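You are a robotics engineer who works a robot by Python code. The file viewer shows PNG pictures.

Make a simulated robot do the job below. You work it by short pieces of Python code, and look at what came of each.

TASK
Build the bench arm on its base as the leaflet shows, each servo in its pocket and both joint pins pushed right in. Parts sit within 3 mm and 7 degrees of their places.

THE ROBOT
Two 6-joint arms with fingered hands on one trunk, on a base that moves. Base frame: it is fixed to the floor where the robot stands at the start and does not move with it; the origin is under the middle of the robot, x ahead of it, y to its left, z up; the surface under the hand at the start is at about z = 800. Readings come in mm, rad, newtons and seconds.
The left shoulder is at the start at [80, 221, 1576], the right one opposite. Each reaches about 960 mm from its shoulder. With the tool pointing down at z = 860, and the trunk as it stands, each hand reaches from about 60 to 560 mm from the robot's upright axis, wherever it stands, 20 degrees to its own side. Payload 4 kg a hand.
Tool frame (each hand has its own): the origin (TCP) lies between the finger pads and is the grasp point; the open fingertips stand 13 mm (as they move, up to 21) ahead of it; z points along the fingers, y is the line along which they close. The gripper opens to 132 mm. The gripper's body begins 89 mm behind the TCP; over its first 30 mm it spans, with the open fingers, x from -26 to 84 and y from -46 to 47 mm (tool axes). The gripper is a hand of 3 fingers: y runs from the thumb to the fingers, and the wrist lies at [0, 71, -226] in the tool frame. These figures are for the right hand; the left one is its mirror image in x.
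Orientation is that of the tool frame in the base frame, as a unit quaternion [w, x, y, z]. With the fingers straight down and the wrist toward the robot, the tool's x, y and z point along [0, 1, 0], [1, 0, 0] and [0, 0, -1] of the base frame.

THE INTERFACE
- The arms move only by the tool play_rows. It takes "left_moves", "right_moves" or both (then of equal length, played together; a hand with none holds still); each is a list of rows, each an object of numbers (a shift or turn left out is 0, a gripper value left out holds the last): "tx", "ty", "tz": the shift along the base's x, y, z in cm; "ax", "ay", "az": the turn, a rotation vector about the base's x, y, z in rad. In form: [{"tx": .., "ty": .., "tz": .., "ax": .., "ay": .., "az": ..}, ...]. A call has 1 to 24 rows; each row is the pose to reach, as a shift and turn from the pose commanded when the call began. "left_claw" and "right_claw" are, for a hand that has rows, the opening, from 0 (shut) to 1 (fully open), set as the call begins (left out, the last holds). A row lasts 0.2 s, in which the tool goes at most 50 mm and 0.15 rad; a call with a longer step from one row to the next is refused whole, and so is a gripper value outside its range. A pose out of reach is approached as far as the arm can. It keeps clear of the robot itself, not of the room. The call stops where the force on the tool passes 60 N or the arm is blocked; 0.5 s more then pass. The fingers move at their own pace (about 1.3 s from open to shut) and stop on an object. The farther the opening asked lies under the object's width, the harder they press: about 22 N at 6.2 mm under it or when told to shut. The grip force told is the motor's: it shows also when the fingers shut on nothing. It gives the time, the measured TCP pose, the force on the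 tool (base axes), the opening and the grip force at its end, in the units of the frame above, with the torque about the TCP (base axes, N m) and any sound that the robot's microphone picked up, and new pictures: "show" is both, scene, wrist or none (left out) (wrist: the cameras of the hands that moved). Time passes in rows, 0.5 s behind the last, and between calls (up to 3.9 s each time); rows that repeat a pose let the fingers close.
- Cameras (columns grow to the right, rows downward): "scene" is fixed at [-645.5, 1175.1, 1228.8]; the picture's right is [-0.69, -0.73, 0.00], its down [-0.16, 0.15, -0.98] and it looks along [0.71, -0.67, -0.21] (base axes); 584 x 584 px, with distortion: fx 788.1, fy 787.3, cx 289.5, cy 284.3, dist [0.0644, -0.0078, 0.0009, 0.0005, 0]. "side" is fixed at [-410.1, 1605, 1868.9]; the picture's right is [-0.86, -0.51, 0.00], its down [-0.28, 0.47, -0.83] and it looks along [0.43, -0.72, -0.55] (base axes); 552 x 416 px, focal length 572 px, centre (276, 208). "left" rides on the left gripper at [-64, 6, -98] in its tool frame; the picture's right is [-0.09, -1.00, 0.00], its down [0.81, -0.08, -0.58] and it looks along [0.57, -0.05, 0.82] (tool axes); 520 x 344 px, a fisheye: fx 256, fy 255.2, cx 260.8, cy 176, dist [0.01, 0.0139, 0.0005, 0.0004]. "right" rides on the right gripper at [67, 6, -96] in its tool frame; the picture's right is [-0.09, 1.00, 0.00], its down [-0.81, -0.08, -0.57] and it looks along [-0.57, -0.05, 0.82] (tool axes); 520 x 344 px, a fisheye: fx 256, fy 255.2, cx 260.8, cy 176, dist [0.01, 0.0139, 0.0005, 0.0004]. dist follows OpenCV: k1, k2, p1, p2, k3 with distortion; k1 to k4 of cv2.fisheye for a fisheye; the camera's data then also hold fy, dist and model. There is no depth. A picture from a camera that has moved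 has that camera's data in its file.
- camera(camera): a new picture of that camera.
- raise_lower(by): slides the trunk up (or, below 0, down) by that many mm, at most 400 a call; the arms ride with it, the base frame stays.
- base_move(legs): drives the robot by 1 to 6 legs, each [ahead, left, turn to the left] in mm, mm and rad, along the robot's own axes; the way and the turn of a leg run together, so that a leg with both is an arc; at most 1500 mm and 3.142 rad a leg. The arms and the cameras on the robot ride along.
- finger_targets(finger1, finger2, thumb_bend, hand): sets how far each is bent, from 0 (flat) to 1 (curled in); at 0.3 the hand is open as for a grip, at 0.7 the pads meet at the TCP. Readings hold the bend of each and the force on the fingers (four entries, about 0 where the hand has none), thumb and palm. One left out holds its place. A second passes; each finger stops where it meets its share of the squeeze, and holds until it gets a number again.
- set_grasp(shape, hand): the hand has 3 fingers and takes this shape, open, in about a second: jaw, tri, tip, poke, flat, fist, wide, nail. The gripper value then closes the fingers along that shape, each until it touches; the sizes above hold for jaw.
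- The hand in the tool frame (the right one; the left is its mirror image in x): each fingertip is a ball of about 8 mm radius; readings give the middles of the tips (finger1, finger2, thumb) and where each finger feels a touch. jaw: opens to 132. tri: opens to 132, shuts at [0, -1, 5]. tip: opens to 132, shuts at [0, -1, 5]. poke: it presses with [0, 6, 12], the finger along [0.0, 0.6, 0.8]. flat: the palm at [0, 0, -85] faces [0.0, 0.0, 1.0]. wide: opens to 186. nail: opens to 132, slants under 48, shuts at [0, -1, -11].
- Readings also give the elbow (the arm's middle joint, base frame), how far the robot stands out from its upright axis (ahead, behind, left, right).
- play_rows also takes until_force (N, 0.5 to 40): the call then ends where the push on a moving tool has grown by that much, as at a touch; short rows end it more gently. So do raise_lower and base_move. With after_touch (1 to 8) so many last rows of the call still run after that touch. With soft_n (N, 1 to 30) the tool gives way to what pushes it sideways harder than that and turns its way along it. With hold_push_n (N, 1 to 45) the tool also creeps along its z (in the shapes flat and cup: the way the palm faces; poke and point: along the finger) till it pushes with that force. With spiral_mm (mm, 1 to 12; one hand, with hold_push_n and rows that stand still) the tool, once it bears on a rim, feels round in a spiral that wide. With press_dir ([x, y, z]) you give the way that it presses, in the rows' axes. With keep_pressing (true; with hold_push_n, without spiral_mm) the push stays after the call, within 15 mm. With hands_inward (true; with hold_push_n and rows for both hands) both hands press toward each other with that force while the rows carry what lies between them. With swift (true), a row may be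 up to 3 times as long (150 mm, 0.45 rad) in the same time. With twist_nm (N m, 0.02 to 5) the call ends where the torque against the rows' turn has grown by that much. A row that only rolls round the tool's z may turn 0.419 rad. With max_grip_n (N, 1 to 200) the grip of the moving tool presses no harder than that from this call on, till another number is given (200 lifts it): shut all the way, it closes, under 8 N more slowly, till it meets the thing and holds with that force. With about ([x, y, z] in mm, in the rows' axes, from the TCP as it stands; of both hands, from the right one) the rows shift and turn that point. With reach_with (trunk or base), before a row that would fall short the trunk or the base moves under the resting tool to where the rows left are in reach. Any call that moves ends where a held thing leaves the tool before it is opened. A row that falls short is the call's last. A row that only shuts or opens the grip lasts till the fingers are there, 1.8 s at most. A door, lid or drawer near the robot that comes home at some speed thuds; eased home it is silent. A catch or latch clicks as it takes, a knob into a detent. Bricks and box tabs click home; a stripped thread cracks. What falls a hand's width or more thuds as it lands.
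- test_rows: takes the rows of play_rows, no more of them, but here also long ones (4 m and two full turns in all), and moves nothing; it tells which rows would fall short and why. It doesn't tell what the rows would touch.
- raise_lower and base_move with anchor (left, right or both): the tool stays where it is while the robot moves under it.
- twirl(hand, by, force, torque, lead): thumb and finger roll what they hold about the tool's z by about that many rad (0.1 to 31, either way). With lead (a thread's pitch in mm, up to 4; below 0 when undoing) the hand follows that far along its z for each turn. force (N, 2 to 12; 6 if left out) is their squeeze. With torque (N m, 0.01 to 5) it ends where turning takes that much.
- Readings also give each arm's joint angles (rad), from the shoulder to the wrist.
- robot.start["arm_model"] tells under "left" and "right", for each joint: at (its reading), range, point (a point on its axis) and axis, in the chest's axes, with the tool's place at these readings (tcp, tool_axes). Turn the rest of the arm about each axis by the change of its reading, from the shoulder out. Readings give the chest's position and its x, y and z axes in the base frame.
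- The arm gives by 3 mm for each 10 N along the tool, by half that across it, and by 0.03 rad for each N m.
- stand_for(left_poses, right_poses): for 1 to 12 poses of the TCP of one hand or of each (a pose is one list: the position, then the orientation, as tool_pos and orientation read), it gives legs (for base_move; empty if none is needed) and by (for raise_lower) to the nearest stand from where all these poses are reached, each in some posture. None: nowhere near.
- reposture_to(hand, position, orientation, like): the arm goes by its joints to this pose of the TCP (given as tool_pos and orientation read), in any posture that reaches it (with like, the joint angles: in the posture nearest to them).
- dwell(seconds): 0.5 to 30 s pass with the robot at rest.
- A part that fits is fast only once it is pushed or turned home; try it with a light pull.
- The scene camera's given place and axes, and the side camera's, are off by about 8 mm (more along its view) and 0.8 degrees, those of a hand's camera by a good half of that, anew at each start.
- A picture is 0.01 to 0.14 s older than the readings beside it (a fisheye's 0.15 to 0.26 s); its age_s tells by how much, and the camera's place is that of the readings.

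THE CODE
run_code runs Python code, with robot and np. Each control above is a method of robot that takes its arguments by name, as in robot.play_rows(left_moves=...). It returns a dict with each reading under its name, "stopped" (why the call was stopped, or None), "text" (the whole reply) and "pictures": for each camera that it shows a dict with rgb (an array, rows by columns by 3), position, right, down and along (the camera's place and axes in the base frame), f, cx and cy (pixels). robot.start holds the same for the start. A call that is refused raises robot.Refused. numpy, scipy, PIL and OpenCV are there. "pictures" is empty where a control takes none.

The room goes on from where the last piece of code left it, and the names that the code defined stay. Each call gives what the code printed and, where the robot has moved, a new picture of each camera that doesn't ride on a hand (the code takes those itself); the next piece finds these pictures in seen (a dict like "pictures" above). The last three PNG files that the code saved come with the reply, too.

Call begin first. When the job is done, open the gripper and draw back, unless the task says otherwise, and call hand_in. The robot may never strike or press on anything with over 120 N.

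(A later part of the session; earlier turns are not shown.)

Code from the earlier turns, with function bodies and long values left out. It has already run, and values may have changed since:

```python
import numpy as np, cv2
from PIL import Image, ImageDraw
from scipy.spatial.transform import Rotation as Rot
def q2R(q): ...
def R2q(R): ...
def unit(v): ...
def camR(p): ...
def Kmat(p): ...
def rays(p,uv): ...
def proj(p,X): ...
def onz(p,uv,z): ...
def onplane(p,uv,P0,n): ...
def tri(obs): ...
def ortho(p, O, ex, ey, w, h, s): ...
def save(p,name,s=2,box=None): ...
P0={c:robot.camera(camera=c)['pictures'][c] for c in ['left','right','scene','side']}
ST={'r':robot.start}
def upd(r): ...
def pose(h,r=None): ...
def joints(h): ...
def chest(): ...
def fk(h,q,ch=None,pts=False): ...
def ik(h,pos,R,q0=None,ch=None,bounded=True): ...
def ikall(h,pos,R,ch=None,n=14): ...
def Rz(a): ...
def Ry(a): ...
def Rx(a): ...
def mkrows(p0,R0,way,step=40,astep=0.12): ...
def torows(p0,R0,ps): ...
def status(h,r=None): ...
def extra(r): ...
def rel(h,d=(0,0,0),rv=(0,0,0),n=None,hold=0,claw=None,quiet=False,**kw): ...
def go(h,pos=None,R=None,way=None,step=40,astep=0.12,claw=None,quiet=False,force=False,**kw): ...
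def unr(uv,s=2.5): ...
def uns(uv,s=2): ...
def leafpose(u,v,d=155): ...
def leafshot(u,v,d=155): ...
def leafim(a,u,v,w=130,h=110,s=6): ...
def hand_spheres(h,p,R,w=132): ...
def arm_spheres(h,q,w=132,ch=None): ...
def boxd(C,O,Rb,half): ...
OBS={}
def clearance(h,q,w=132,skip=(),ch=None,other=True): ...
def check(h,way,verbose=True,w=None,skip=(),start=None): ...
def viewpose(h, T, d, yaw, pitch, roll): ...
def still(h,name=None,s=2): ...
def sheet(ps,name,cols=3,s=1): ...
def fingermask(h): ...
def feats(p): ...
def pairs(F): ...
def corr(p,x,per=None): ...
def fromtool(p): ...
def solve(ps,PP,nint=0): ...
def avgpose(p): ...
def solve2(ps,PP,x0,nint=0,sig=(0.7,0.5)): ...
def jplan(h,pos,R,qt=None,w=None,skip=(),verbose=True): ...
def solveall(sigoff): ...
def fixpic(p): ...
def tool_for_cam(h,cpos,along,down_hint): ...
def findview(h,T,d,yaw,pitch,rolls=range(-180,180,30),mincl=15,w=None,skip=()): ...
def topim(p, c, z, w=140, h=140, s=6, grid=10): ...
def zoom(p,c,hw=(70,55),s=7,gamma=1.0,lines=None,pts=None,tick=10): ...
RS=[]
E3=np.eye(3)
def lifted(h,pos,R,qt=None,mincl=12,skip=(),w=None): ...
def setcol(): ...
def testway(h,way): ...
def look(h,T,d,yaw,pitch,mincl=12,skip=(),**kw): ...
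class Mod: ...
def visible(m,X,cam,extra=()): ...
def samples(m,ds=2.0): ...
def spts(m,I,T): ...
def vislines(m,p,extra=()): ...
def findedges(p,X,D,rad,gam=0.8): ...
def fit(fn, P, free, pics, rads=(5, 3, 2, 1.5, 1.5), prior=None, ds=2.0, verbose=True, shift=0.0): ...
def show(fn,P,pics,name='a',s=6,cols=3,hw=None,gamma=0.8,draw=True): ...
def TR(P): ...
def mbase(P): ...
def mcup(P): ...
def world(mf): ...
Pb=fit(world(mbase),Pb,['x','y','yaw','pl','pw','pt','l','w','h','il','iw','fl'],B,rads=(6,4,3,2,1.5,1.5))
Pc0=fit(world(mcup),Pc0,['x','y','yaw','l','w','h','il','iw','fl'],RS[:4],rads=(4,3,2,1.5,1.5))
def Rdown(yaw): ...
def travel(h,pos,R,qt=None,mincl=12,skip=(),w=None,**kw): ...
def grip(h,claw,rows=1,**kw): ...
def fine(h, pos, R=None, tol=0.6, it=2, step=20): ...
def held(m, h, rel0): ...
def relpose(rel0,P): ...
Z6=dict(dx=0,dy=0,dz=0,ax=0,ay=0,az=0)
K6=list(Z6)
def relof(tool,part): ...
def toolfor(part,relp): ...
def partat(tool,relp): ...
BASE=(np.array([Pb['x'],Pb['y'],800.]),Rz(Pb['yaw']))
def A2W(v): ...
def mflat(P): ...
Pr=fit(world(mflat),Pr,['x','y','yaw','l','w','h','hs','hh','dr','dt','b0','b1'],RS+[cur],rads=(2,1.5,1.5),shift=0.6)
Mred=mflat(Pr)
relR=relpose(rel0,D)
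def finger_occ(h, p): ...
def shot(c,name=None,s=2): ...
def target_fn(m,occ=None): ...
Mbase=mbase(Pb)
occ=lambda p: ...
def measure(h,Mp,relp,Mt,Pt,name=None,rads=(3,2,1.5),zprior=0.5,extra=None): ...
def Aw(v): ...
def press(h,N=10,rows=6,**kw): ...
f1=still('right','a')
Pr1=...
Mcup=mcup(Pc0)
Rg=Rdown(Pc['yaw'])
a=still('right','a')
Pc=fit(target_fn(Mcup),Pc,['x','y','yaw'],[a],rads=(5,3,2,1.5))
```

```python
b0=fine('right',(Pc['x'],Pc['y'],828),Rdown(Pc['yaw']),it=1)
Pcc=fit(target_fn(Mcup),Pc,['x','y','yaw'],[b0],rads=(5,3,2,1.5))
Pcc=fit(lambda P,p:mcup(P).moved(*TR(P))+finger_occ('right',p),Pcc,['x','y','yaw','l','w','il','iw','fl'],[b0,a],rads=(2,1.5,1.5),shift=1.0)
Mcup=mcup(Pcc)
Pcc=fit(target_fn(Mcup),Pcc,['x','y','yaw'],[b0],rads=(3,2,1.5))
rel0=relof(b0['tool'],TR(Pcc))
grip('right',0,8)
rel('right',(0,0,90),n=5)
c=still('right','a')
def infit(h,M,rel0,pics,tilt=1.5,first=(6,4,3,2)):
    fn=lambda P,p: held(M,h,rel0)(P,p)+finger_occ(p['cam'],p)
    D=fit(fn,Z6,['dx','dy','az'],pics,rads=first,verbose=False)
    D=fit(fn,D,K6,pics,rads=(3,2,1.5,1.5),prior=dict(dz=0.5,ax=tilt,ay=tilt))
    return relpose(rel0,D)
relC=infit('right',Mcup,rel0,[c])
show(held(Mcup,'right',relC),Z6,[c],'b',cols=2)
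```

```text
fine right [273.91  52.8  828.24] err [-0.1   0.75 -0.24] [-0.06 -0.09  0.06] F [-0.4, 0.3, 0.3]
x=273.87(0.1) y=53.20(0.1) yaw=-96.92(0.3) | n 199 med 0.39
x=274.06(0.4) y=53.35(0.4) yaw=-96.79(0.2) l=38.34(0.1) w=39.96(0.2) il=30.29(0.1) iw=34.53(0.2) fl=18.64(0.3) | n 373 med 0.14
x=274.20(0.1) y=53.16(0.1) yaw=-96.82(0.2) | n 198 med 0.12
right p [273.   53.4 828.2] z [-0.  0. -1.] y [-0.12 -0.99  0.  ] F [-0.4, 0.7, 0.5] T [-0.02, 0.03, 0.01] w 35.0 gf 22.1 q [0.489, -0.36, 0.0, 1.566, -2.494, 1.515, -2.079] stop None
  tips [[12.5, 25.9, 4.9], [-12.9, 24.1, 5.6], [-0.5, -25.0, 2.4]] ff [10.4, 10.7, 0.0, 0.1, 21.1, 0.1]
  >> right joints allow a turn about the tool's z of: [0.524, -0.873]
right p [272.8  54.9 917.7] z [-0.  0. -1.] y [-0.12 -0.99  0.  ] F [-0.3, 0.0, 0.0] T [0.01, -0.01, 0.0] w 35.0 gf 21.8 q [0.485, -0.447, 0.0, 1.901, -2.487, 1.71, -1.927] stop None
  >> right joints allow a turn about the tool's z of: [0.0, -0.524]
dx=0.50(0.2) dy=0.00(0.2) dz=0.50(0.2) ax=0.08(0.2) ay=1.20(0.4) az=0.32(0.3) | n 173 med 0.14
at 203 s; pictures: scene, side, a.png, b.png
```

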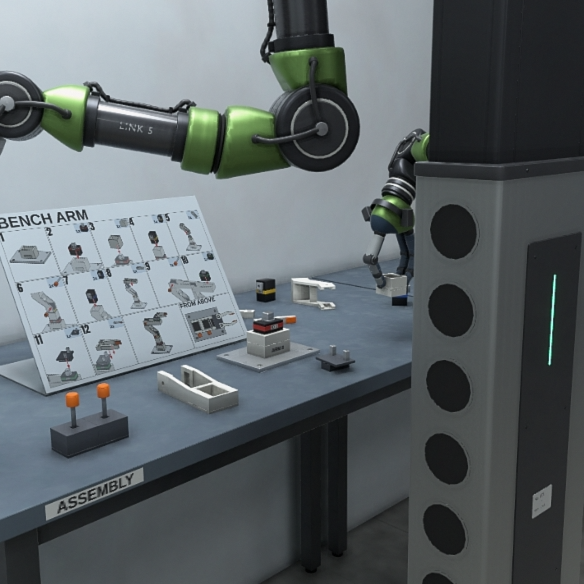

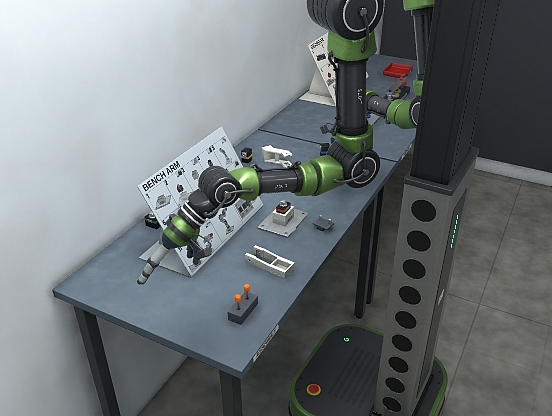

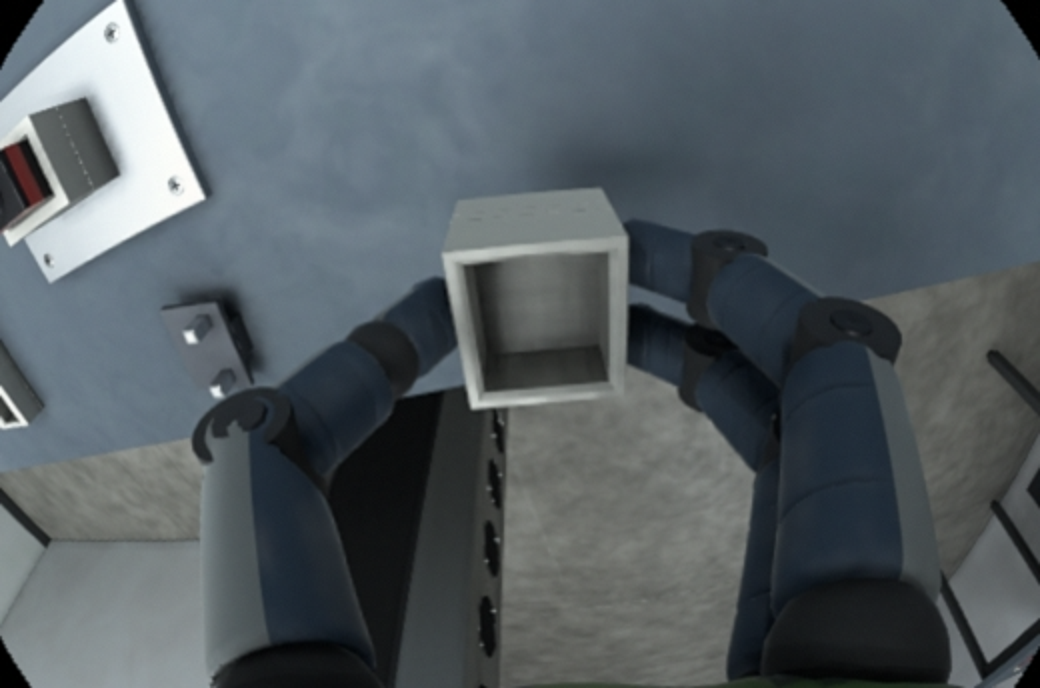

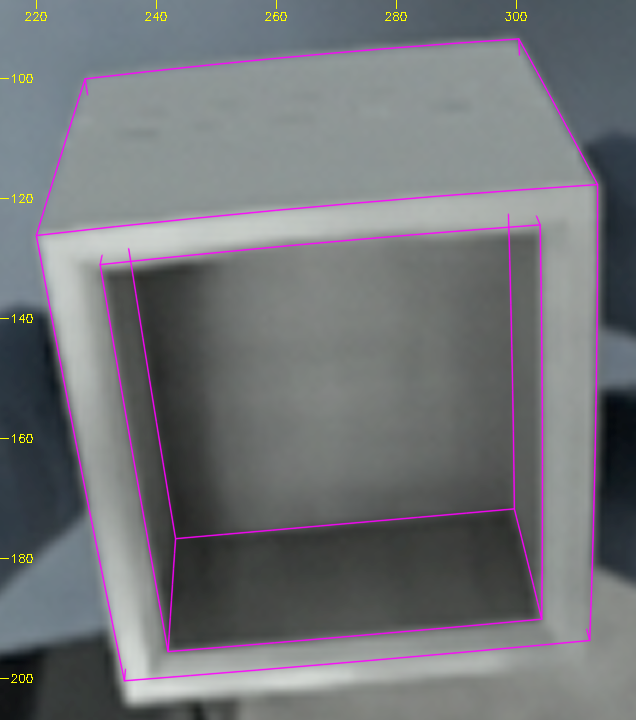

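```python
def cpocket(m,x0,x1,y0,y1,z0,z1,a0,a1,b0,b1,zf,ch=1.3,cz=1.5,bottom=True,outer=True):
    if outer: m.box(x0,x1,y0,y1,z0,z1,solid=False,bottom=bottom)
    m.box(a0,a1,b0,b1,zf,z1-cz,solid=False); m.rect(a0-ch,a1+ch,b0-ch,b1+ch,z1)
    for zz,c in ((z1-cz,0),(z1,ch)):
        m.solid(x0,a0-c,y0,y1,z0,zz); m.solid(a1+c,x1,y0,y1,z0,zz); m.solid(x0,x1,y0,b0-c,z0,zz); m.solid(x0,x1,b1+c,y1,z0,zz)
    m.solid(x0,x1,y0,y1,z0,zf)
def mcup(P):
    m=Mod(); cpocket(m,-P['l']/2,P['l']/2,-P['w']/2,P['w']/2,0,P['h'],-P['il']/2,P['il']/2,-P['iw']/2,P['iw']/2,P['fl'],P['ch'],P['cz']); return m
Q=dict(Pcc,w=42,iw=34,ch=1.4,cz=1.6,x=273.3)
Q=fit(lambda P,p:mcup(P).moved(*TR(P))+finger_occ('right',p),Q,['x','y','yaw','l','w','h','il','iw','fl','ch','cz'],[b0,a],rads=(2,1.5,1.2,1.2),shift=1.0,prior=dict(h=0.3))
Q0=fit(lambda P,p:mcup(P).moved(*TR(P)),dict(Q,x=Pc0['x'],y=Pc0['y'],yaw=Pc0['yaw']),['x','y','yaw','l','w','h','il','iw','fl'],RS[:4],rads=(1.5,1.2,1.2),shift=1.0)
Mcup=mcup(Q); Pcc=fit(target_fn(Mcup),Q,['x','y','yaw'],[b0],rads=(2,1.5))
rel0=relof(b0['tool'],TR(Pcc)); relC=infit('right',Mcup,rel0,[c],first=(3,2))
show(held(Mcup,'right',relC),Z6,[c],'b',cols=2)
```

```text
x=273.08(0.4) y=53.43(0.4) yaw=-96.84(0.2) l=38.32(0.2) w=42.15(0.2) h=34.56(0.3) il=30.80(0.2) iw=34.73(0.2) fl=16.63(0.5) ch=1.26(0.1) cz=1.83(0.2) | n 467 med 0.14
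x=310.81(0.3) y=-19.51(0.3) yaw=-99.67(0.2) l=38.26(0.1) w=42.10(0.1) h=34.93(0.3) il=30.40(0.1) iw=34.35(0.2) fl=17.17(0.4) | n 866 med 0.13
x=273.02(0.1) y=53.33(0.0) yaw=-96.90(0.2) | n 250 med 0.11
dx=0.47(0.2) dy=0.01(0.2) dz=0.72(0.2) ax=-0.14(0.2) ay=1.33(0.4) az=0.27(0.3) | n 218 med 0.18
at 203 s; pictures: b.png
```

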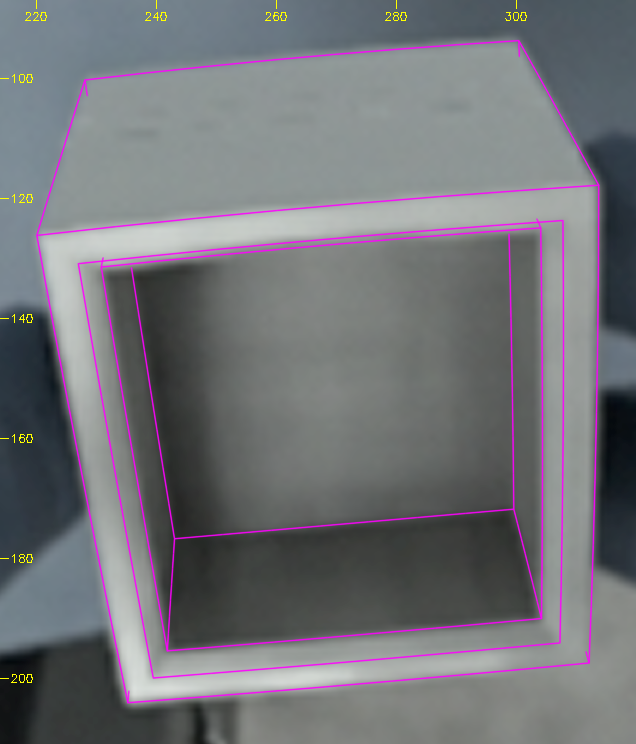

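```python
del OBS['cup']
Z=np.zeros(3)
ASM=Mbase+Mred.moved(np.array([0,0,29.9]),E3)
def hover(h,M,relp,at,Rpart=E3,up=25,name='a',target=None,tol=0.6,first=True):
    # bring the held part's origin to 'at' (assembly axes) and trim by the picture
    target=target or ASM; at=np.array(at,float)
    if first:
        tp=toolfor((A2W(at),BASE[1]@Rpart),relp); tpu=(tp[0]+[0,0,up],tp[1])
        go(h,way=[tpu,tp],step=25,quiet=True)
    for k in range(4):
        d,rv,Be=measure(h,M,relp,target,Pb,name); e=at-d; er=Rot.from_matrix(Rpart@Rot.from_rotvec(rv,degrees=True).as_matrix().T).as_rotvec(degrees=True)
        if np.hypot(e[0],e[1])<tol and np.abs(er).max()<0.7: break
        if k<3:
            ab=pose(h)[1]@relp[0]
            rel(h,Aw(e),Aw(np.radians(er)),quiet=True,about=[float(v) for v in ab])
    return e
e=hover('right',Mcup,relC,(0,0,85))
```

```text
right p [274.7  55.9 917.7] z [-0.  0. -1.] y [-0.12 -0.99  0.  ] F [-0.4, -0.3, -1.0] T [-0.01, 0.02, 0.0] w 35.0 gf 22.1 q [0.475, -0.443, 0.0, 1.897, -2.485, 1.705, -1.918] stop None
  >> right hand out of reach, approached as far as the arm can: row 1 (row 1: the arm would meet the robot's body; short by 24.0 mm and 0.017 rad)
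  >> right joints allow a turn about the tool's z of: [0.0, -0.524]
Traceback (most recent call last):
  File "code45", line 18, in <module>
    e=hover('right',Mcup,relC,(0,0,85))
  File "code45", line 10, in hover
    go(h,way=[tpu,tp],step=25,quiet=True)
    ~~^^^^^^^^^^^^^^^^^^^^^^^^^^^^^^^^^^^
  File "code7", line 16, in go
    if 'until_force' not in kw: raise RuntimeError('stopped')
                                ^^^^^^^^^^^^^^^^^^^^^^^^^^^^^
RuntimeError: stopped
at 203 s; pictures: scene, side
```

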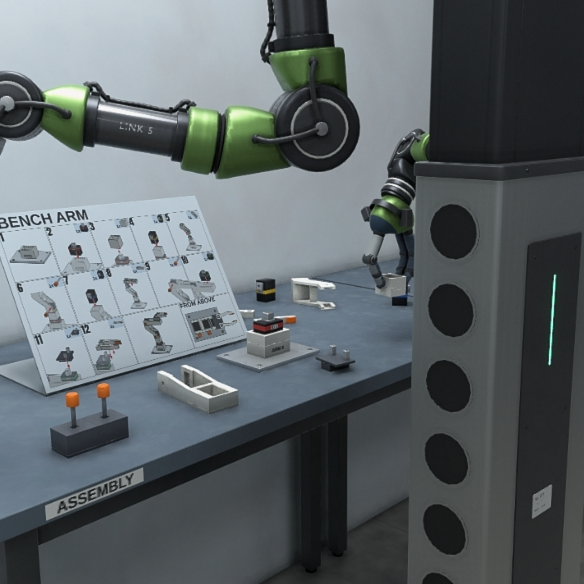

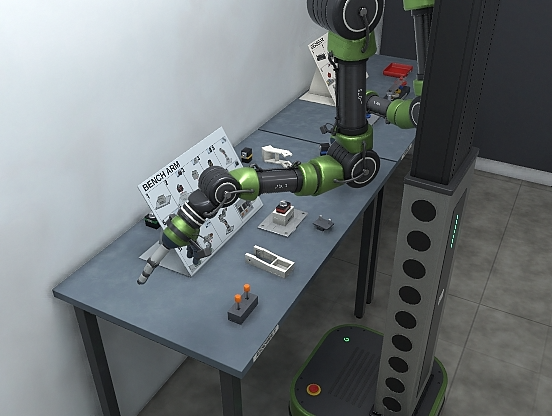

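```python
p0,R0=pose('right'); way=[(p0+[85,10,10],R0),(np.array([365,200,940.]),R0)]
print(testway('right',way)); go('right',way=way)
e=hover('right',Mcup,relC,(0,0,85))
```

```text
(True, 'every row is in reach\nright fingertips at the last pose, as now bent (base frame): [[374.0, 173.0, 936.0], [350.0, 177.0, 936.0], [368.0, 224.0, 938.0]]')
right p [363.6 200.3 940.4] z [ 0.01 -0.   -1.  ] y [-0.12 -0.99  0.  ] F [0.3, 0.1, -2.0] T [-0.02, -0.02, 0.0] w 34.6 gf 22.3 q [-0.182, -0.271, 0.0, 1.841, -2.47, 1.375, -1.339] stop None
  >> right joints allow a turn about the tool's z of: [0.698, -1.047]
inhand [-0.12  0.32  0.05  0.23 -0.03 -0.1 ] target [-1.12 -0.43  0.47  0.05] | part in target [ 0.62  3.59 85.55] [ 0.15  0.38 -0.17] tool [363.48 284.6  913.48]
inhand [-0.16  0.3   0.04  0.25  0.02 -0.16] target [-1.14 -0.52  0.3   0.05] | part in target [-0.28 -0.51 84.51] [-0.23 -0.05  0.26] tool [359.52 285.43 912.28]
at 209 s; pictures: scene, side, a.png
```

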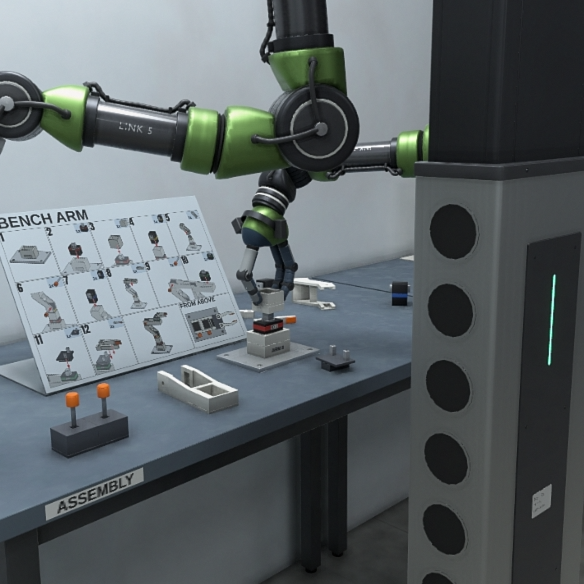

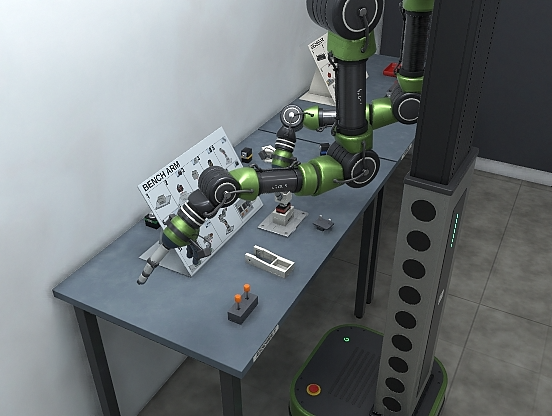

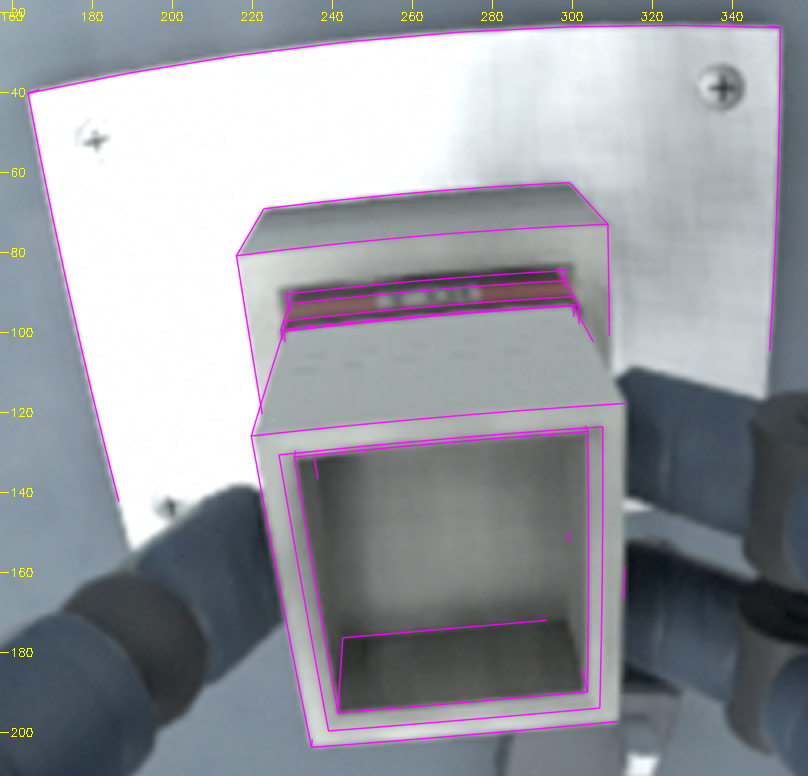

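```python
r=rel('right',Aw((0.2,0.3,-20)),n=10,until_force=5)
d_,rv_,_=measure('right',Mcup,relC,ASM,Pb,'a')
```

```text
right p [360.3 284.4 896.2] z [-0.01 -0.02 -1.  ] y [ 0.05 -1.    0.02] F [-1.0, 0.4, 0.2] T [-0.01, 0.01, -0.01] w 34.7 gf 22.5 q [-0.454, -0.154, 0.0, 1.616, -2.484, 1.241, -1.312] stop stopped in row 10 (right hand): the force on the tool changed by as much as was asked; the commanded pose now lies on the row's line, as far along as the tool got
  >> right joints allow a turn about the tool's z of: [0.698, -1.396]
  >> heard: snap
  >> stopped in row 10 (right hand): the force on the tool changed by as much as was asked; the commanded pose now lies on the row's line, as far along as the tool got
inhand [-0.26  0.29 -0.02  0.54 -0.02 -0.07] target [ 0.17 -0.23  0.19  0.09] | part in target [ 0.3  -0.19 68.88] [0.03 0.1  0.36] tool [361.2  284.96 896.61]
at 212 s; pictures: scene, side, a.png
```

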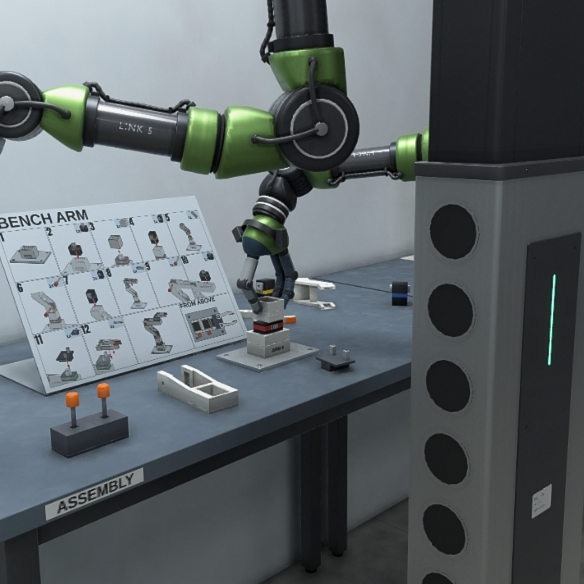

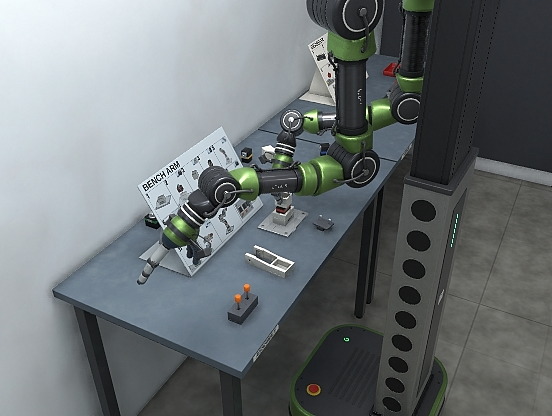

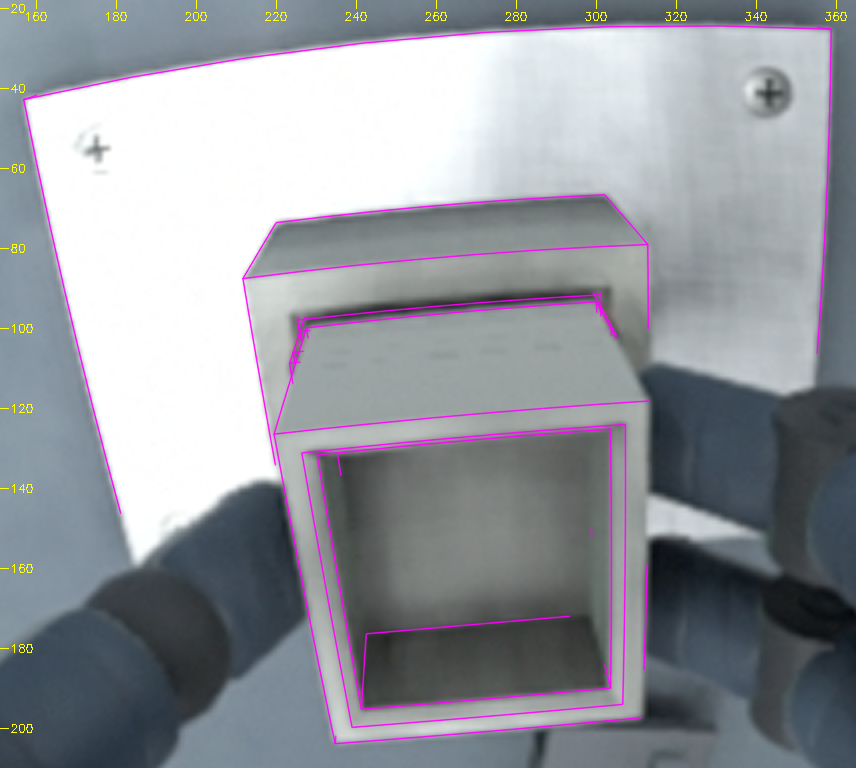

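```python
press('right',9)
d_,rv_,_=measure('right',Mcup,relC,ASM,Pb)
grip('right',0.5,4)
rel('right',(0,0,60),n=4)
ASM=ASM+Mcup.moved(np.array([0,0,68.6]),E3)
OBS['base']=(A2W((0,0,52)),BASE[1],(31,23,52))
print(onz(P0['right'],[uns((762,178))],846))
cp,cR=chest()
for dz in (0,-100,-200):
  for dx in (0,80):
    ch=(cp+[dx,0,dz],cR)
    print(dx,dz,[[(q.round(1).tolist(),round(m,2)) for q,m in ikall('right',np.array([690,-10,845.]),Rdown(yw),ch,n=6)] for yw in (-90,90)])
```

```text
right p [359.7 286.8 896.1] z [-0.   -0.02 -1.  ] y [ 0.05 -1.    0.02] F [-1.0, -2.0, 8.3] T [0.02, -0.01, 0.0] w 35.0 gf 22.1 q [-0.454, -0.154, 0.0, 1.611, -2.482, 1.237, -1.318] stop None
  mean [-1.75, -0.83, 8.03]
  >> right joints allow a turn about the tool's z of: [0.698, -1.396]
inhand [-0.17 -0.11  0.31  0.28 -0.07 -0.11] target [-1.19  0.05  0.71  0.05] | part in target [ 0.16 -0.52 68.72] [-0.06 -0.    0.32] tool [359.81 285.51 896.63]
right p [359.9 286.6 896. ] z [-0.01 -0.02 -1.  ] y [ 0.05 -1.    0.02] F [-0.1, 0.0, 0.5] T [-0.01, 0.02, 0.01] w 64.8 gf 0.1 q [-0.454, -0.154, 0.0, 1.613, -2.484, 1.239, -1.314] stop None
  tips [[12.2, 40.0, 5.4], [-11.5, 40.2, 4.7], [0.1, -42.4, 3.7]] ff [0.0, 0.1, 0.0, 0.0, 0.0, 0.1]
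  >> right joints allow a turn about the tool's z of: [0.698, -1.396]
right p [360.2 284.9 951.4] z [-0.01 -0.02 -1.  ] y [ 0.05 -1.    0.02] F [-0.4, 0.1, 1.0] T [0.0, 0.0, -0.01] w 64.9 gf 0.1 q [-0.454, -0.175, 0.0, 1.798, -2.512, 1.37, -1.213] stop None
  >> right joints allow a turn about the tool's z of: [0.524, -1.047]
[[688.16  10.63 846.  ]]
0 0 [[], []]
80 0 [[], []]
0 -100 [[], []]
80 -100 [[([0.3, 0.6, 0.0, 0.8, -2.5, 1.6, -1.9], 0.38), ([0.3, 0.6, 0.0, 0.8, 0.7, -1.6, 1.2], 0.41)], [([0.0, 0.5, 0.0, 1.0, -0.7, -1.4, -1.5], 0.57), ([0.0, 0.5, 0.0, 1.0, 2.4, 1.4, 1.6], 0.43)]]
0 -200 [[([0.3, 0.8, 0.0, 0.7, -2.5, 1.7, -1.8], 0.35), ([0.3, 0.8, 0.0, 0.7, 0.7, -1.7, 1.3], 0.35)], [([0.0, 0.7, 0.0, 0.8, -0.7, -1.5, -1.6], 0.47), ([0.0, 0.7, 0.0, 0.8, 2.4, 1.5, 1.6], 0.42)]]
80 -200 [[([0.3, 0.5, 0.0, 1.2, -2.4, 1.9, -1.7], 0.15), ([0.3, 0.5, 0.0, 1.2, 0.7, -1.9, 1.4], 0.15)], [([0.0, 0.4, 0.0, 1.3, -0.7, -1.7, -1.7], 0.33), ([0.0, 0.4, 0.0, 1.3, 2.4, 1.7, 1.4], 0.33)]]
at 218 s; pictures: scene, side
```

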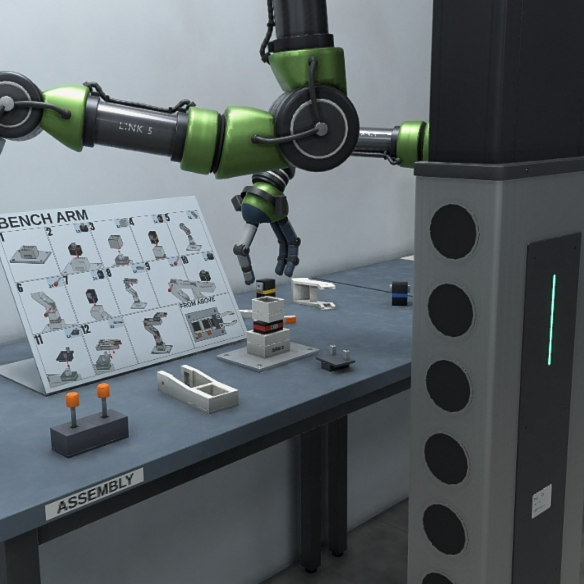

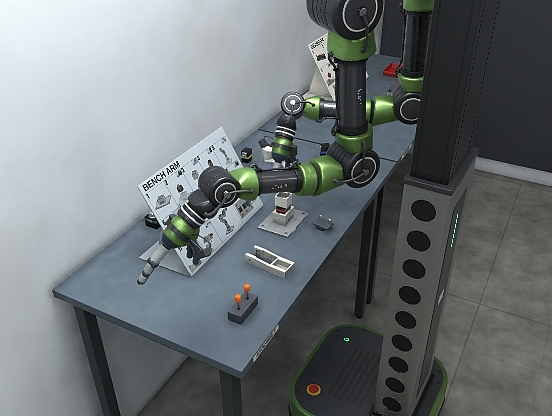

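```python
R0p=dict(P0['right']); R0p['cam']='right'; R0p['tool']=pose('right',robot.start); R0p=fixpic(R0p)
print(onz(R0p,[uns((887,5)),uns((880,140)),uns((868,230))],800))
print(onz(R0p,[uns((443,292)),uns((493,317)),uns((610,294)),uns((641,311)),uns((683,258)),uns((640,236)),uns((518,265)),uns((462,252))],850))
print(onz(R0p,[uns((390,455))],846))
for dz in (-80,-160):
    ch=(cp+[0,0,dz],cR)
    print(ik('left',*pose('left'),ch=ch), ik('right',np.array([480,60,990.]),Rdown(-90),ch=ch))
```

```text
[[788.86 104.69 800.  ]
 [793.73  18.   800.  ]
 [797.08 -45.86 800.  ]]
[[515.66 -50.28 850.  ]
 [540.53 -68.33 850.  ]
 [604.62 -59.15 850.  ]
 [622.01 -71.09 850.  ]
 [643.93 -39.98 850.  ]
 [620.32 -26.32 850.  ]
 [557.08 -38.18 850.  ]
 [529.3  -28.11 850.  ]]
[[ 452.98 -176.81  846.  ]]
(array([ 0.99, -0.18,  0.  ,  2.18, -0.07, -1.08, -2.65]), 1.640735257923541e-10, 0.3512788565498619) (array([ 0.22,  0.11,  0.  ,  1.83, -2.39,  1.99, -1.49]), 3.5223032313588704e-13, 0.015213017753685776)
(array([ 0.99, -0.08,  0.  ,  2.34, -0.07, -1.34, -2.67]), 1.4588307170835681e-08, 0.2285162219844783) (array([ 0.21,  0.12,  0.  ,  2.03, -2.33,  2.01, -1.32]), 29.60525195293949, 2.220446049250313e-15)
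at 218 s; pictures: none, as the robot has not moved
```

```python
OBS['wall']=((841,0,1000),Rz(2.6),(50,2000,1000)); OBS['table']=((482,0,780),Rz(2.6),(312,900,20))
OBS['upper']=((580,-48,825),Rz(8),(68,28,26)); OBS['yellow']=((688,10,823),E3,(24,26,24)); OBS['blue']=((453,-177,823),E3,(26,26,24))
go('right',way=[(np.array([400,120,950.]),pose('right')[1]),(np.array([470,70,930.]),pose('right')[1])])
r=upd(robot.raise_lower(by=-100,anchor='both')); status('right'); status('left'); extra(r); print(r['chest position'])
YS=[]
for T_,d,yaw,pitch in [((640,-20,825),230,0,60),((670,0,825),190,0,80),((660,-10,825),200,50,55),((660,-10,825),200,-45,55)]:
    a=look('right',T_,d,yaw,pitch)
    if a: YS.append(a); print(joints('right'))
sheet(YS,'a',2,1.5)
```

```text
right p [468.2  69.2 931.3] z [-0.01 -0.02 -1.  ] y [ 0.05 -1.    0.02] F [0.0, -0.4, -0.3] T [0.0, 0.0, -0.02] w 64.9 gf 0.1 q [0.192, 0.052, 0.0, 1.503, -2.484, 1.712, -1.768] stop None
  >> right joints allow a turn about the tool's z of: [1.222, -0.524]
right p [468.3  69.3 931.6] z [-0.01 -0.02 -1.  ] y [ 0.05 -1.    0.02] F [-0.4, 0.3, 0.5] T [0.01, 0.01, 0.02] w 64.9 gf 0.1 q [0.192, 0.056, 0.0, 1.787, -2.436, 1.934, -1.581] stop None
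left p [ 330.5  861.1 1029.4] z [ 0.35  0.1  -0.93] y [-0.18 -0.97 -0.17] F [0.6, 1.0, 0.3] T [0.03, 0.0, -0.02] w 132.0 gf 0.1 q [1.002, -0.173, 0.0, 2.232, -0.061, -1.14, -2.665] stop None
[1.8, 301.6, 1478.0]
[ 0.12 -0.18  0.    1.63 -2.27  0.13 -1.74]
[ 0.2   0.1   0.    1.43 -2.37  0.8  -1.94]
no view (660, -10, 825) 50 55
[ 0.09 -0.06  0.    1.48 -2.48  0.54 -2.41]
at 235 s; pictures: scene, side, a.png
```

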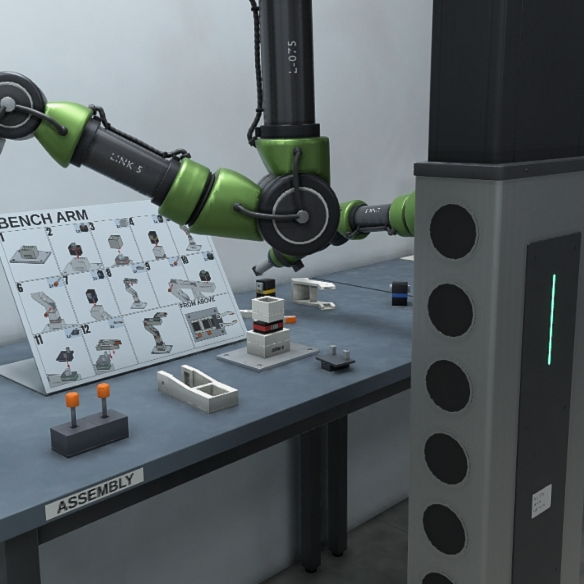

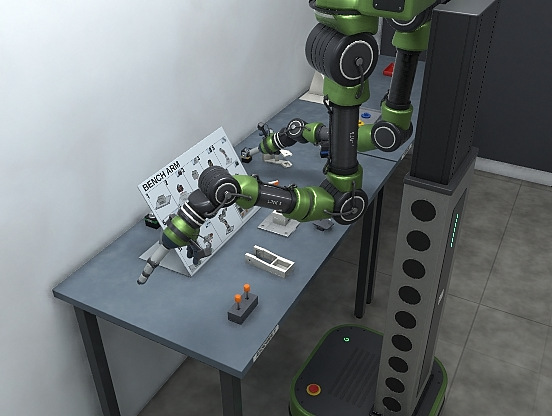

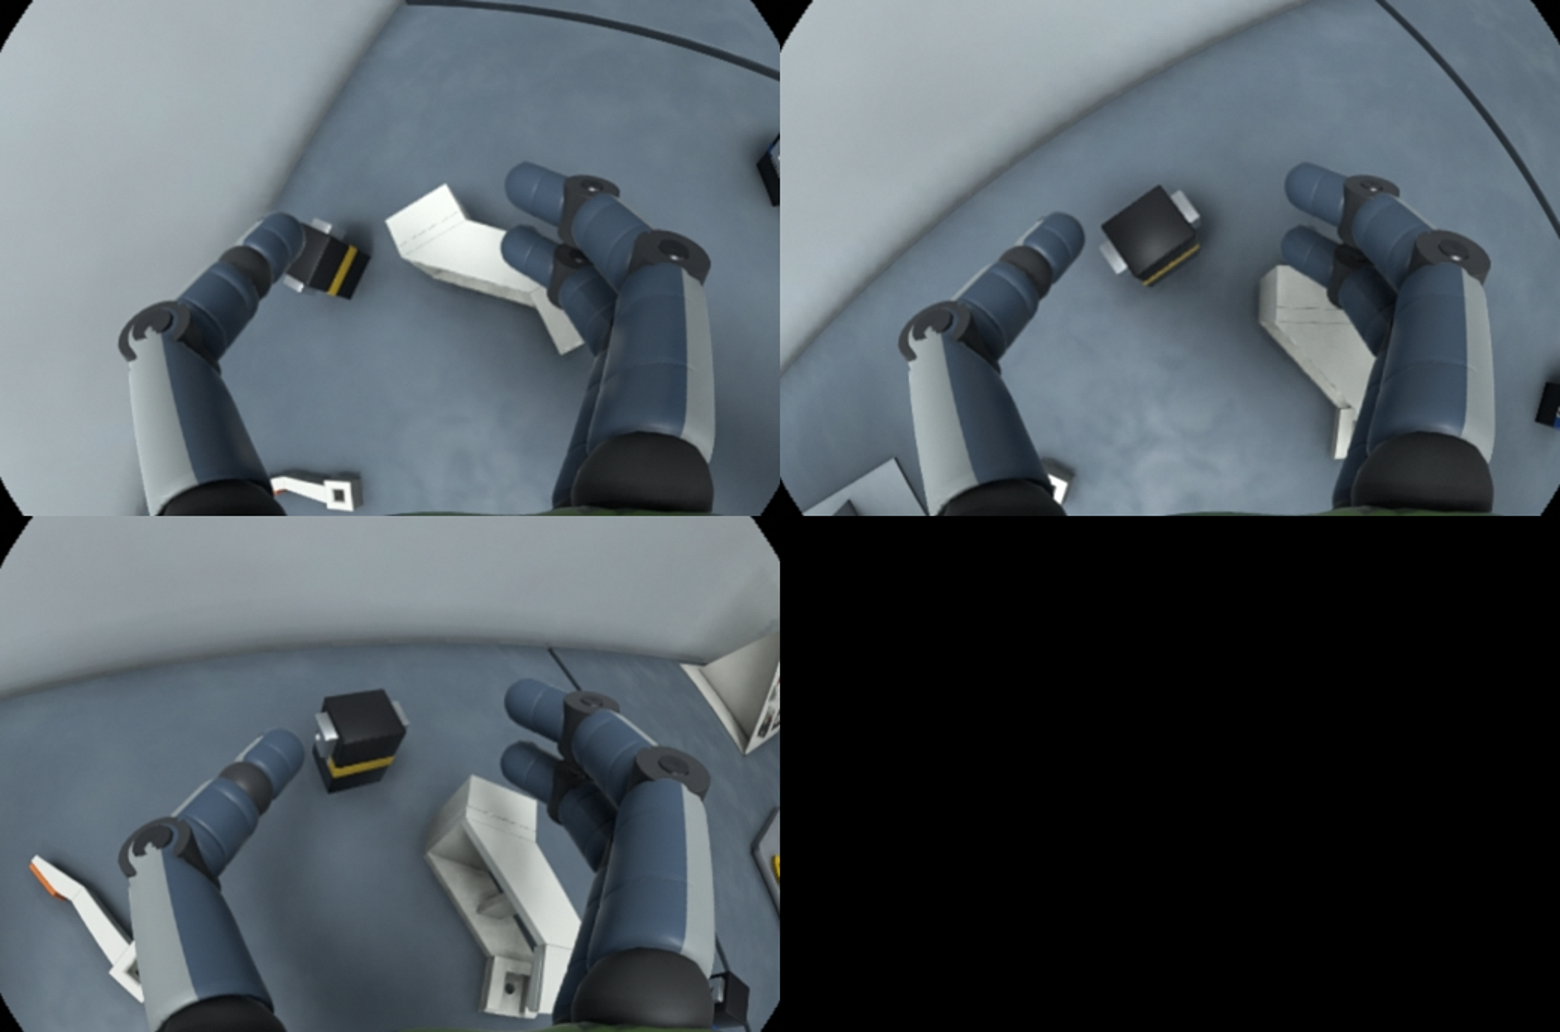

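```python
grip('right',1.0,4)
for T_,d,yaw,pitch in [((688,10,830),190,-60,45),((620,-30,825),220,-20,60),((590,-45,825),210,0,88),((590,-45,825),210,20,55)]:
    a=look('right',T_,d,yaw,pitch)
    if a: YS.append(a); print(joints('right'))
sheet(YS[3:],'a',2,1.5)
Image.fromarray(topim(YS[1],(688,10),846,80,80,7)).save('b.png')
```

```text
right p [633.4  17.3 897.4] z [ 0.82 -0.42 -0.39] y [-0.28 -0.89  0.37] F [-1.3, 0.1, 0.1] T [0.0, -0.02, -0.01] w 130.6 gf 0.1 q [0.089, -0.056, 0.0, 1.475, -2.477, 0.543, -2.414] stop None
  tips [[11.4, 73.9, 5.2], [-11.4, 74.0, 5.6], [-0.3, -75.0, 4.3]] ff [0.0, 0.1, 0.0, 0.0, 0.0, 0.0]
  >> right joints allow a turn about the tool's z of: [0.524, -0.349]
no view (688, 10, 830) -60 45
[ 0.1  -0.21  0.    1.61 -2.16  0.15 -2.13]
[ 0.35  0.01  0.    1.67 -2.46  1.1  -1.84]
right hand would fall short: row 13 (row 13: joint 5 at its end (1 is at the shoulder); short by 33.0 mm and 3.403 rad; another posture of the arm reaches the last pose; with reach_with the robot looks for a place from which the rows are in reach)
right fingertips at the last pose, as now bent (base frame): [[490.0, 1.0, 890.0], [511.0, 11.0, 890.0], [564.0, -129.0, 890.0]]
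at 244 s; pictures: scene, side, a.png, b.png
```

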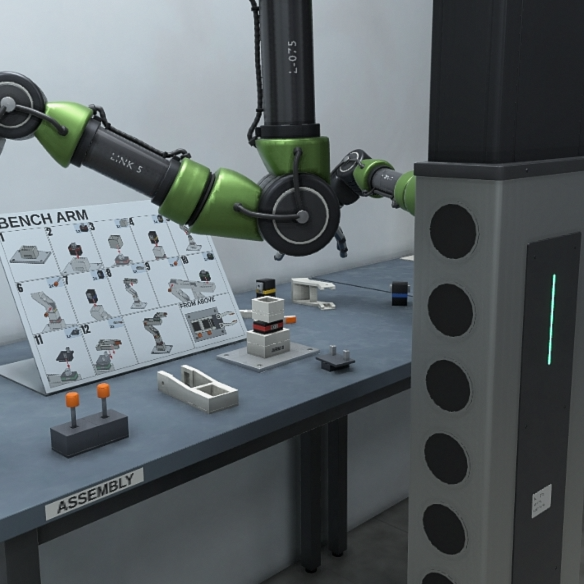

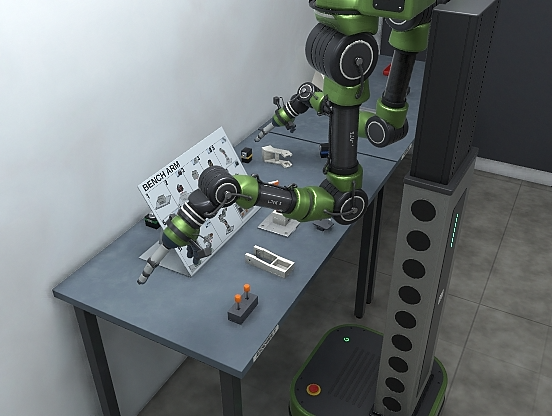

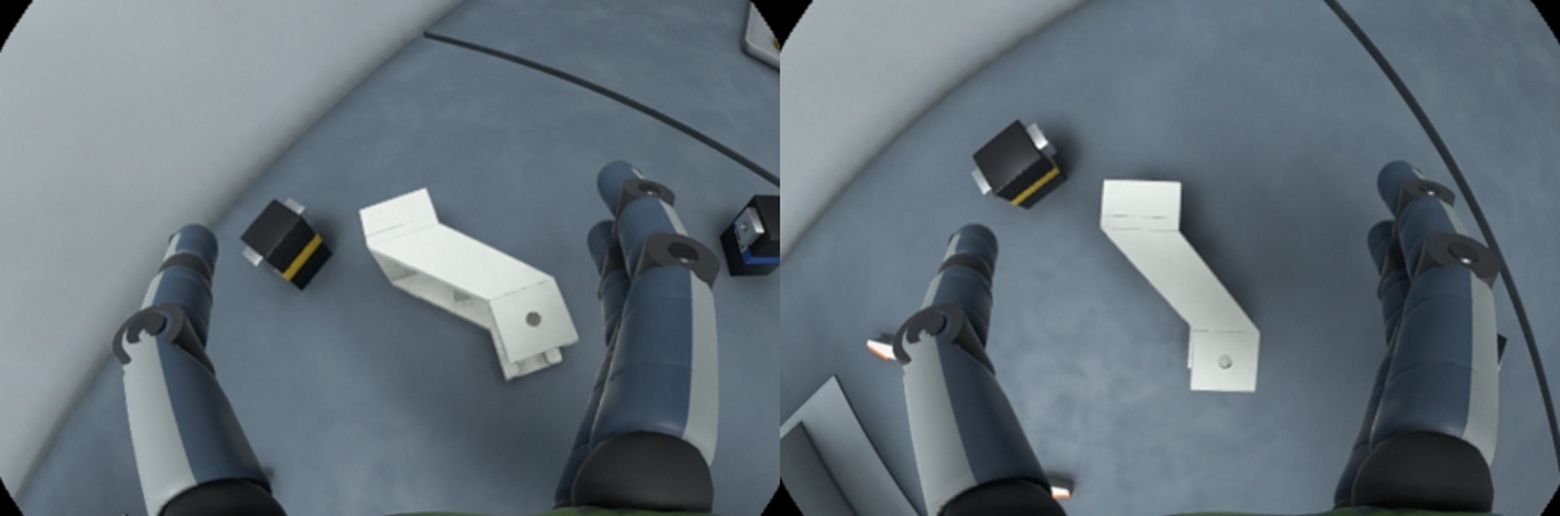

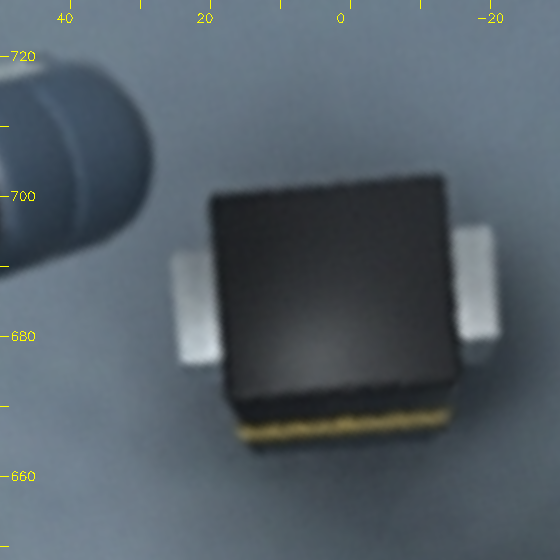

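```python
def mtall(P):
    m=Mod(); l,w,h=P['l']/2,P['w']/2,P['h']; m.box(-l,l,-w,w,0,h); s=P['bs']/2
    m.rect(-l,l,-w,w,P['b0']); m.rect(-l,l,-w,w,P['b1'])
    for g in (1,-1):
        m.box(-s,s,g*w,g*P['bo'],P['bz']-s,P['bz']+s); m.circle((0,g*P['bo'],P['bz']),P['hr'],axis=1,n=8)
    return m
Py=dict(x=686.5,y=2.2,z=800,yaw=5.5,l=29.3,w=33.3,h=46,bs=16,bo=22.5,bz=35,b0=18,b1=25,hr=3.3)
fy=lambda P,p: mtall(P).moved(*TR(P))+finger_occ('right',p)
Py=fit(fy,Py,['x','y','yaw','h'],YS,rads=(4,3,2))
Py=fit(fy,Py,['x','y','yaw','l','w','h','bs','bo','bz','b0','b1'],YS,rads=(3,2,1.5,1.5),shift=0.7)
show(fy,Py,YS,'a',cols=3,gamma=0.6)
```

```text
x=686.82(0.1) y=1.93(0.1) yaw=5.34(0.3) h=47.82(0.2) | n 948 med 0.57
x=686.39(0.3) y=2.02(0.3) yaw=5.21(0.2) l=29.16(0.2) w=33.36(0.1) h=48.55(0.3) bs=15.97(0.2) bo=23.06(0.1) bz=37.11(0.3) b0=18.02(0.3) b1=27.31(0.3) | n 961 med 0.17
at 244 s; pictures: a.png
```

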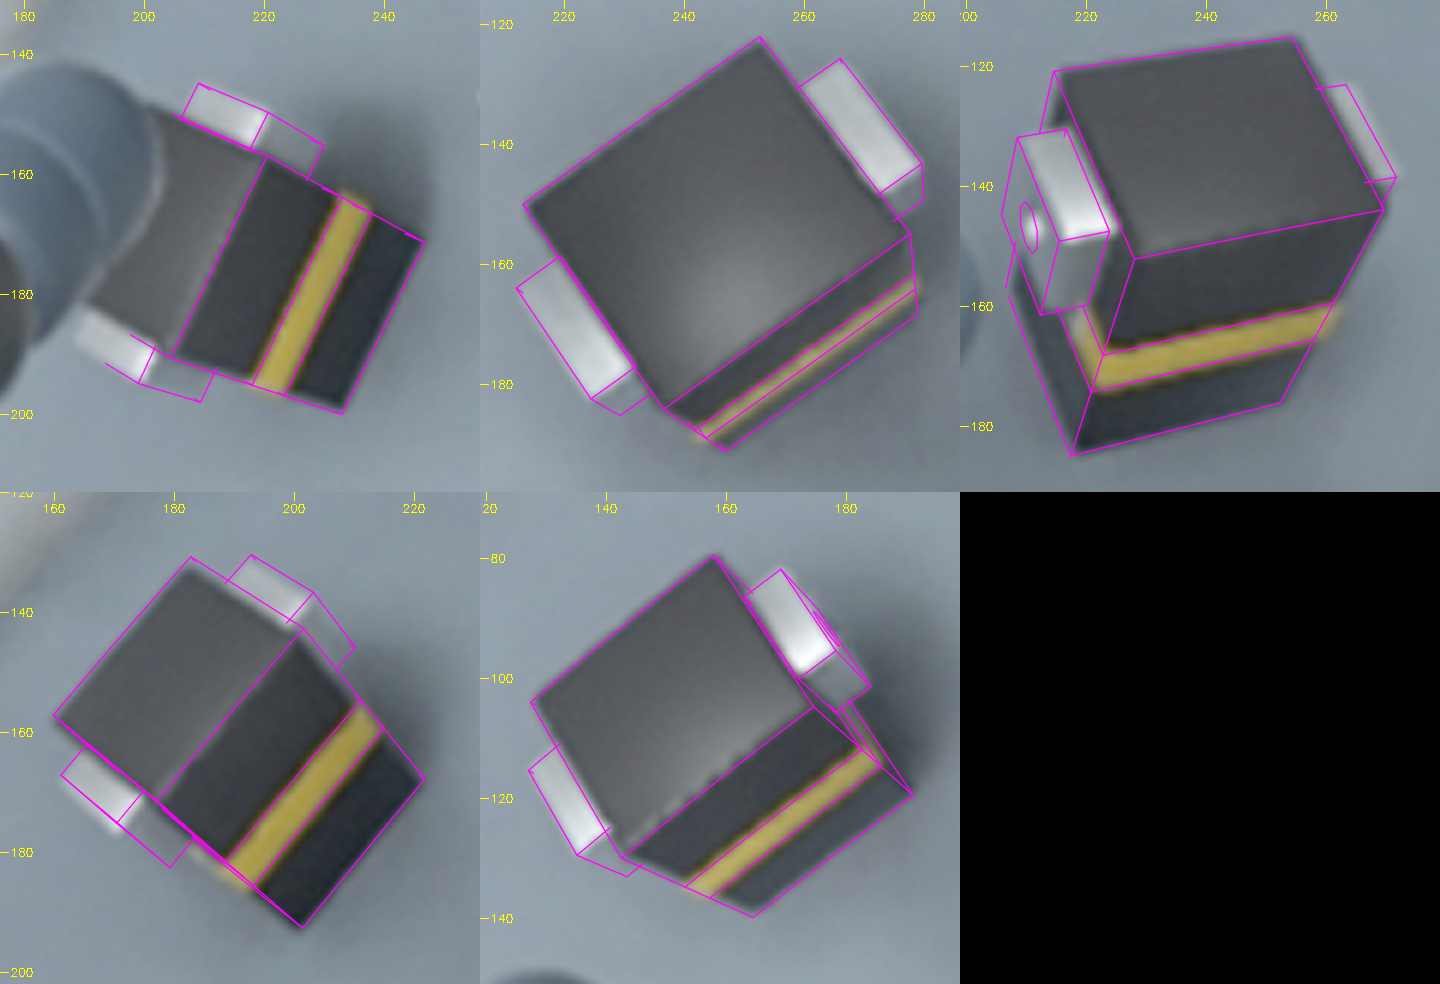

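```python
Mtall=mtall(Py)
OBS['yellow']=((Py['x'],Py['y'],824),Rz(Py['yaw']),(15,23,24.5))
cp,cR=chest()
for dy in (0,-100,100):
  for dz in (0,-60):
    ch=(cp+[0,dy,dz],cR)
    for z in (845,910):
        sol=ikall('right',np.array([Py['x'],Py['y'],z]),Rdown(Py['yaw']+180),ch,n=10)
        print(dy,dz,z,[(q.round(2).tolist(),round(m,2),{k:round(v) for k,v in clearance('right',q,50,ch=ch,skip=('slab','yellow')).items() if v<40}) for q,m in sol])
print(joints('right'))
```

```text
0 0 845 [([0.15, 0.5, 0.0, 0.89, 0.23, -0.73, 2.77], 0.23, {'table': 31, 'upper': 0})]
0 0 910 [([0.15, 0.46, 0.0, 1.15, 0.19, -0.94, 2.84], 0.16, {})]
0 -60 845 [([0.15, 0.46, 0.0, 1.14, 0.19, -0.93, 2.83], 0.17, {'table': 31, 'upper': 0})]
0 -60 910 [([0.15, 0.46, 0.0, 1.32, 0.17, -1.11, 2.87], 0.13, {})]
-100 0 845 []
-100 0 910 []
-100 -60 845 []
-100 -60 910 []
100 0 845 [([0.33, 0.61, 0.0, 0.71, -2.73, 0.71, -0.65], 0.13, {'table': 31, 'upper': 0}), ([0.33, 0.61, 0.0, 0.71, 0.41, -0.71, 2.49], 0.51, {'table': 31, 'upper': 0})]
100 0 910 [([0.33, 0.54, 0.0, 1.02, -2.81, 0.94, -0.53], 0.05, {}), ([0.33, 0.54, 0.0, 1.02, 0.33, -0.94, 2.61], 0.39, {})]
100 -60 845 [([0.33, 0.55, 0.0, 1.0, -2.81, 0.92, -0.54], 0.05, {'table': 31, 'upper': 0}), ([0.33, 0.55, 0.0, 1.0, 0.33, -0.92, 2.6], 0.4, {'table': 31, 'upper': 0})]
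100 -60 910 [([0.33, 0.54, 0.0, 1.2, -2.85, 1.11, -0.47], 0.02, {}), ([0.33, 0.54, 0.0, 1.2, 0.3, -1.11, 2.68], 0.33, {})]
[ 0.35  0.01  0.    1.67 -2.46  1.1  -1.84]
at 244 s; pictures: none, as the robot has not moved
```

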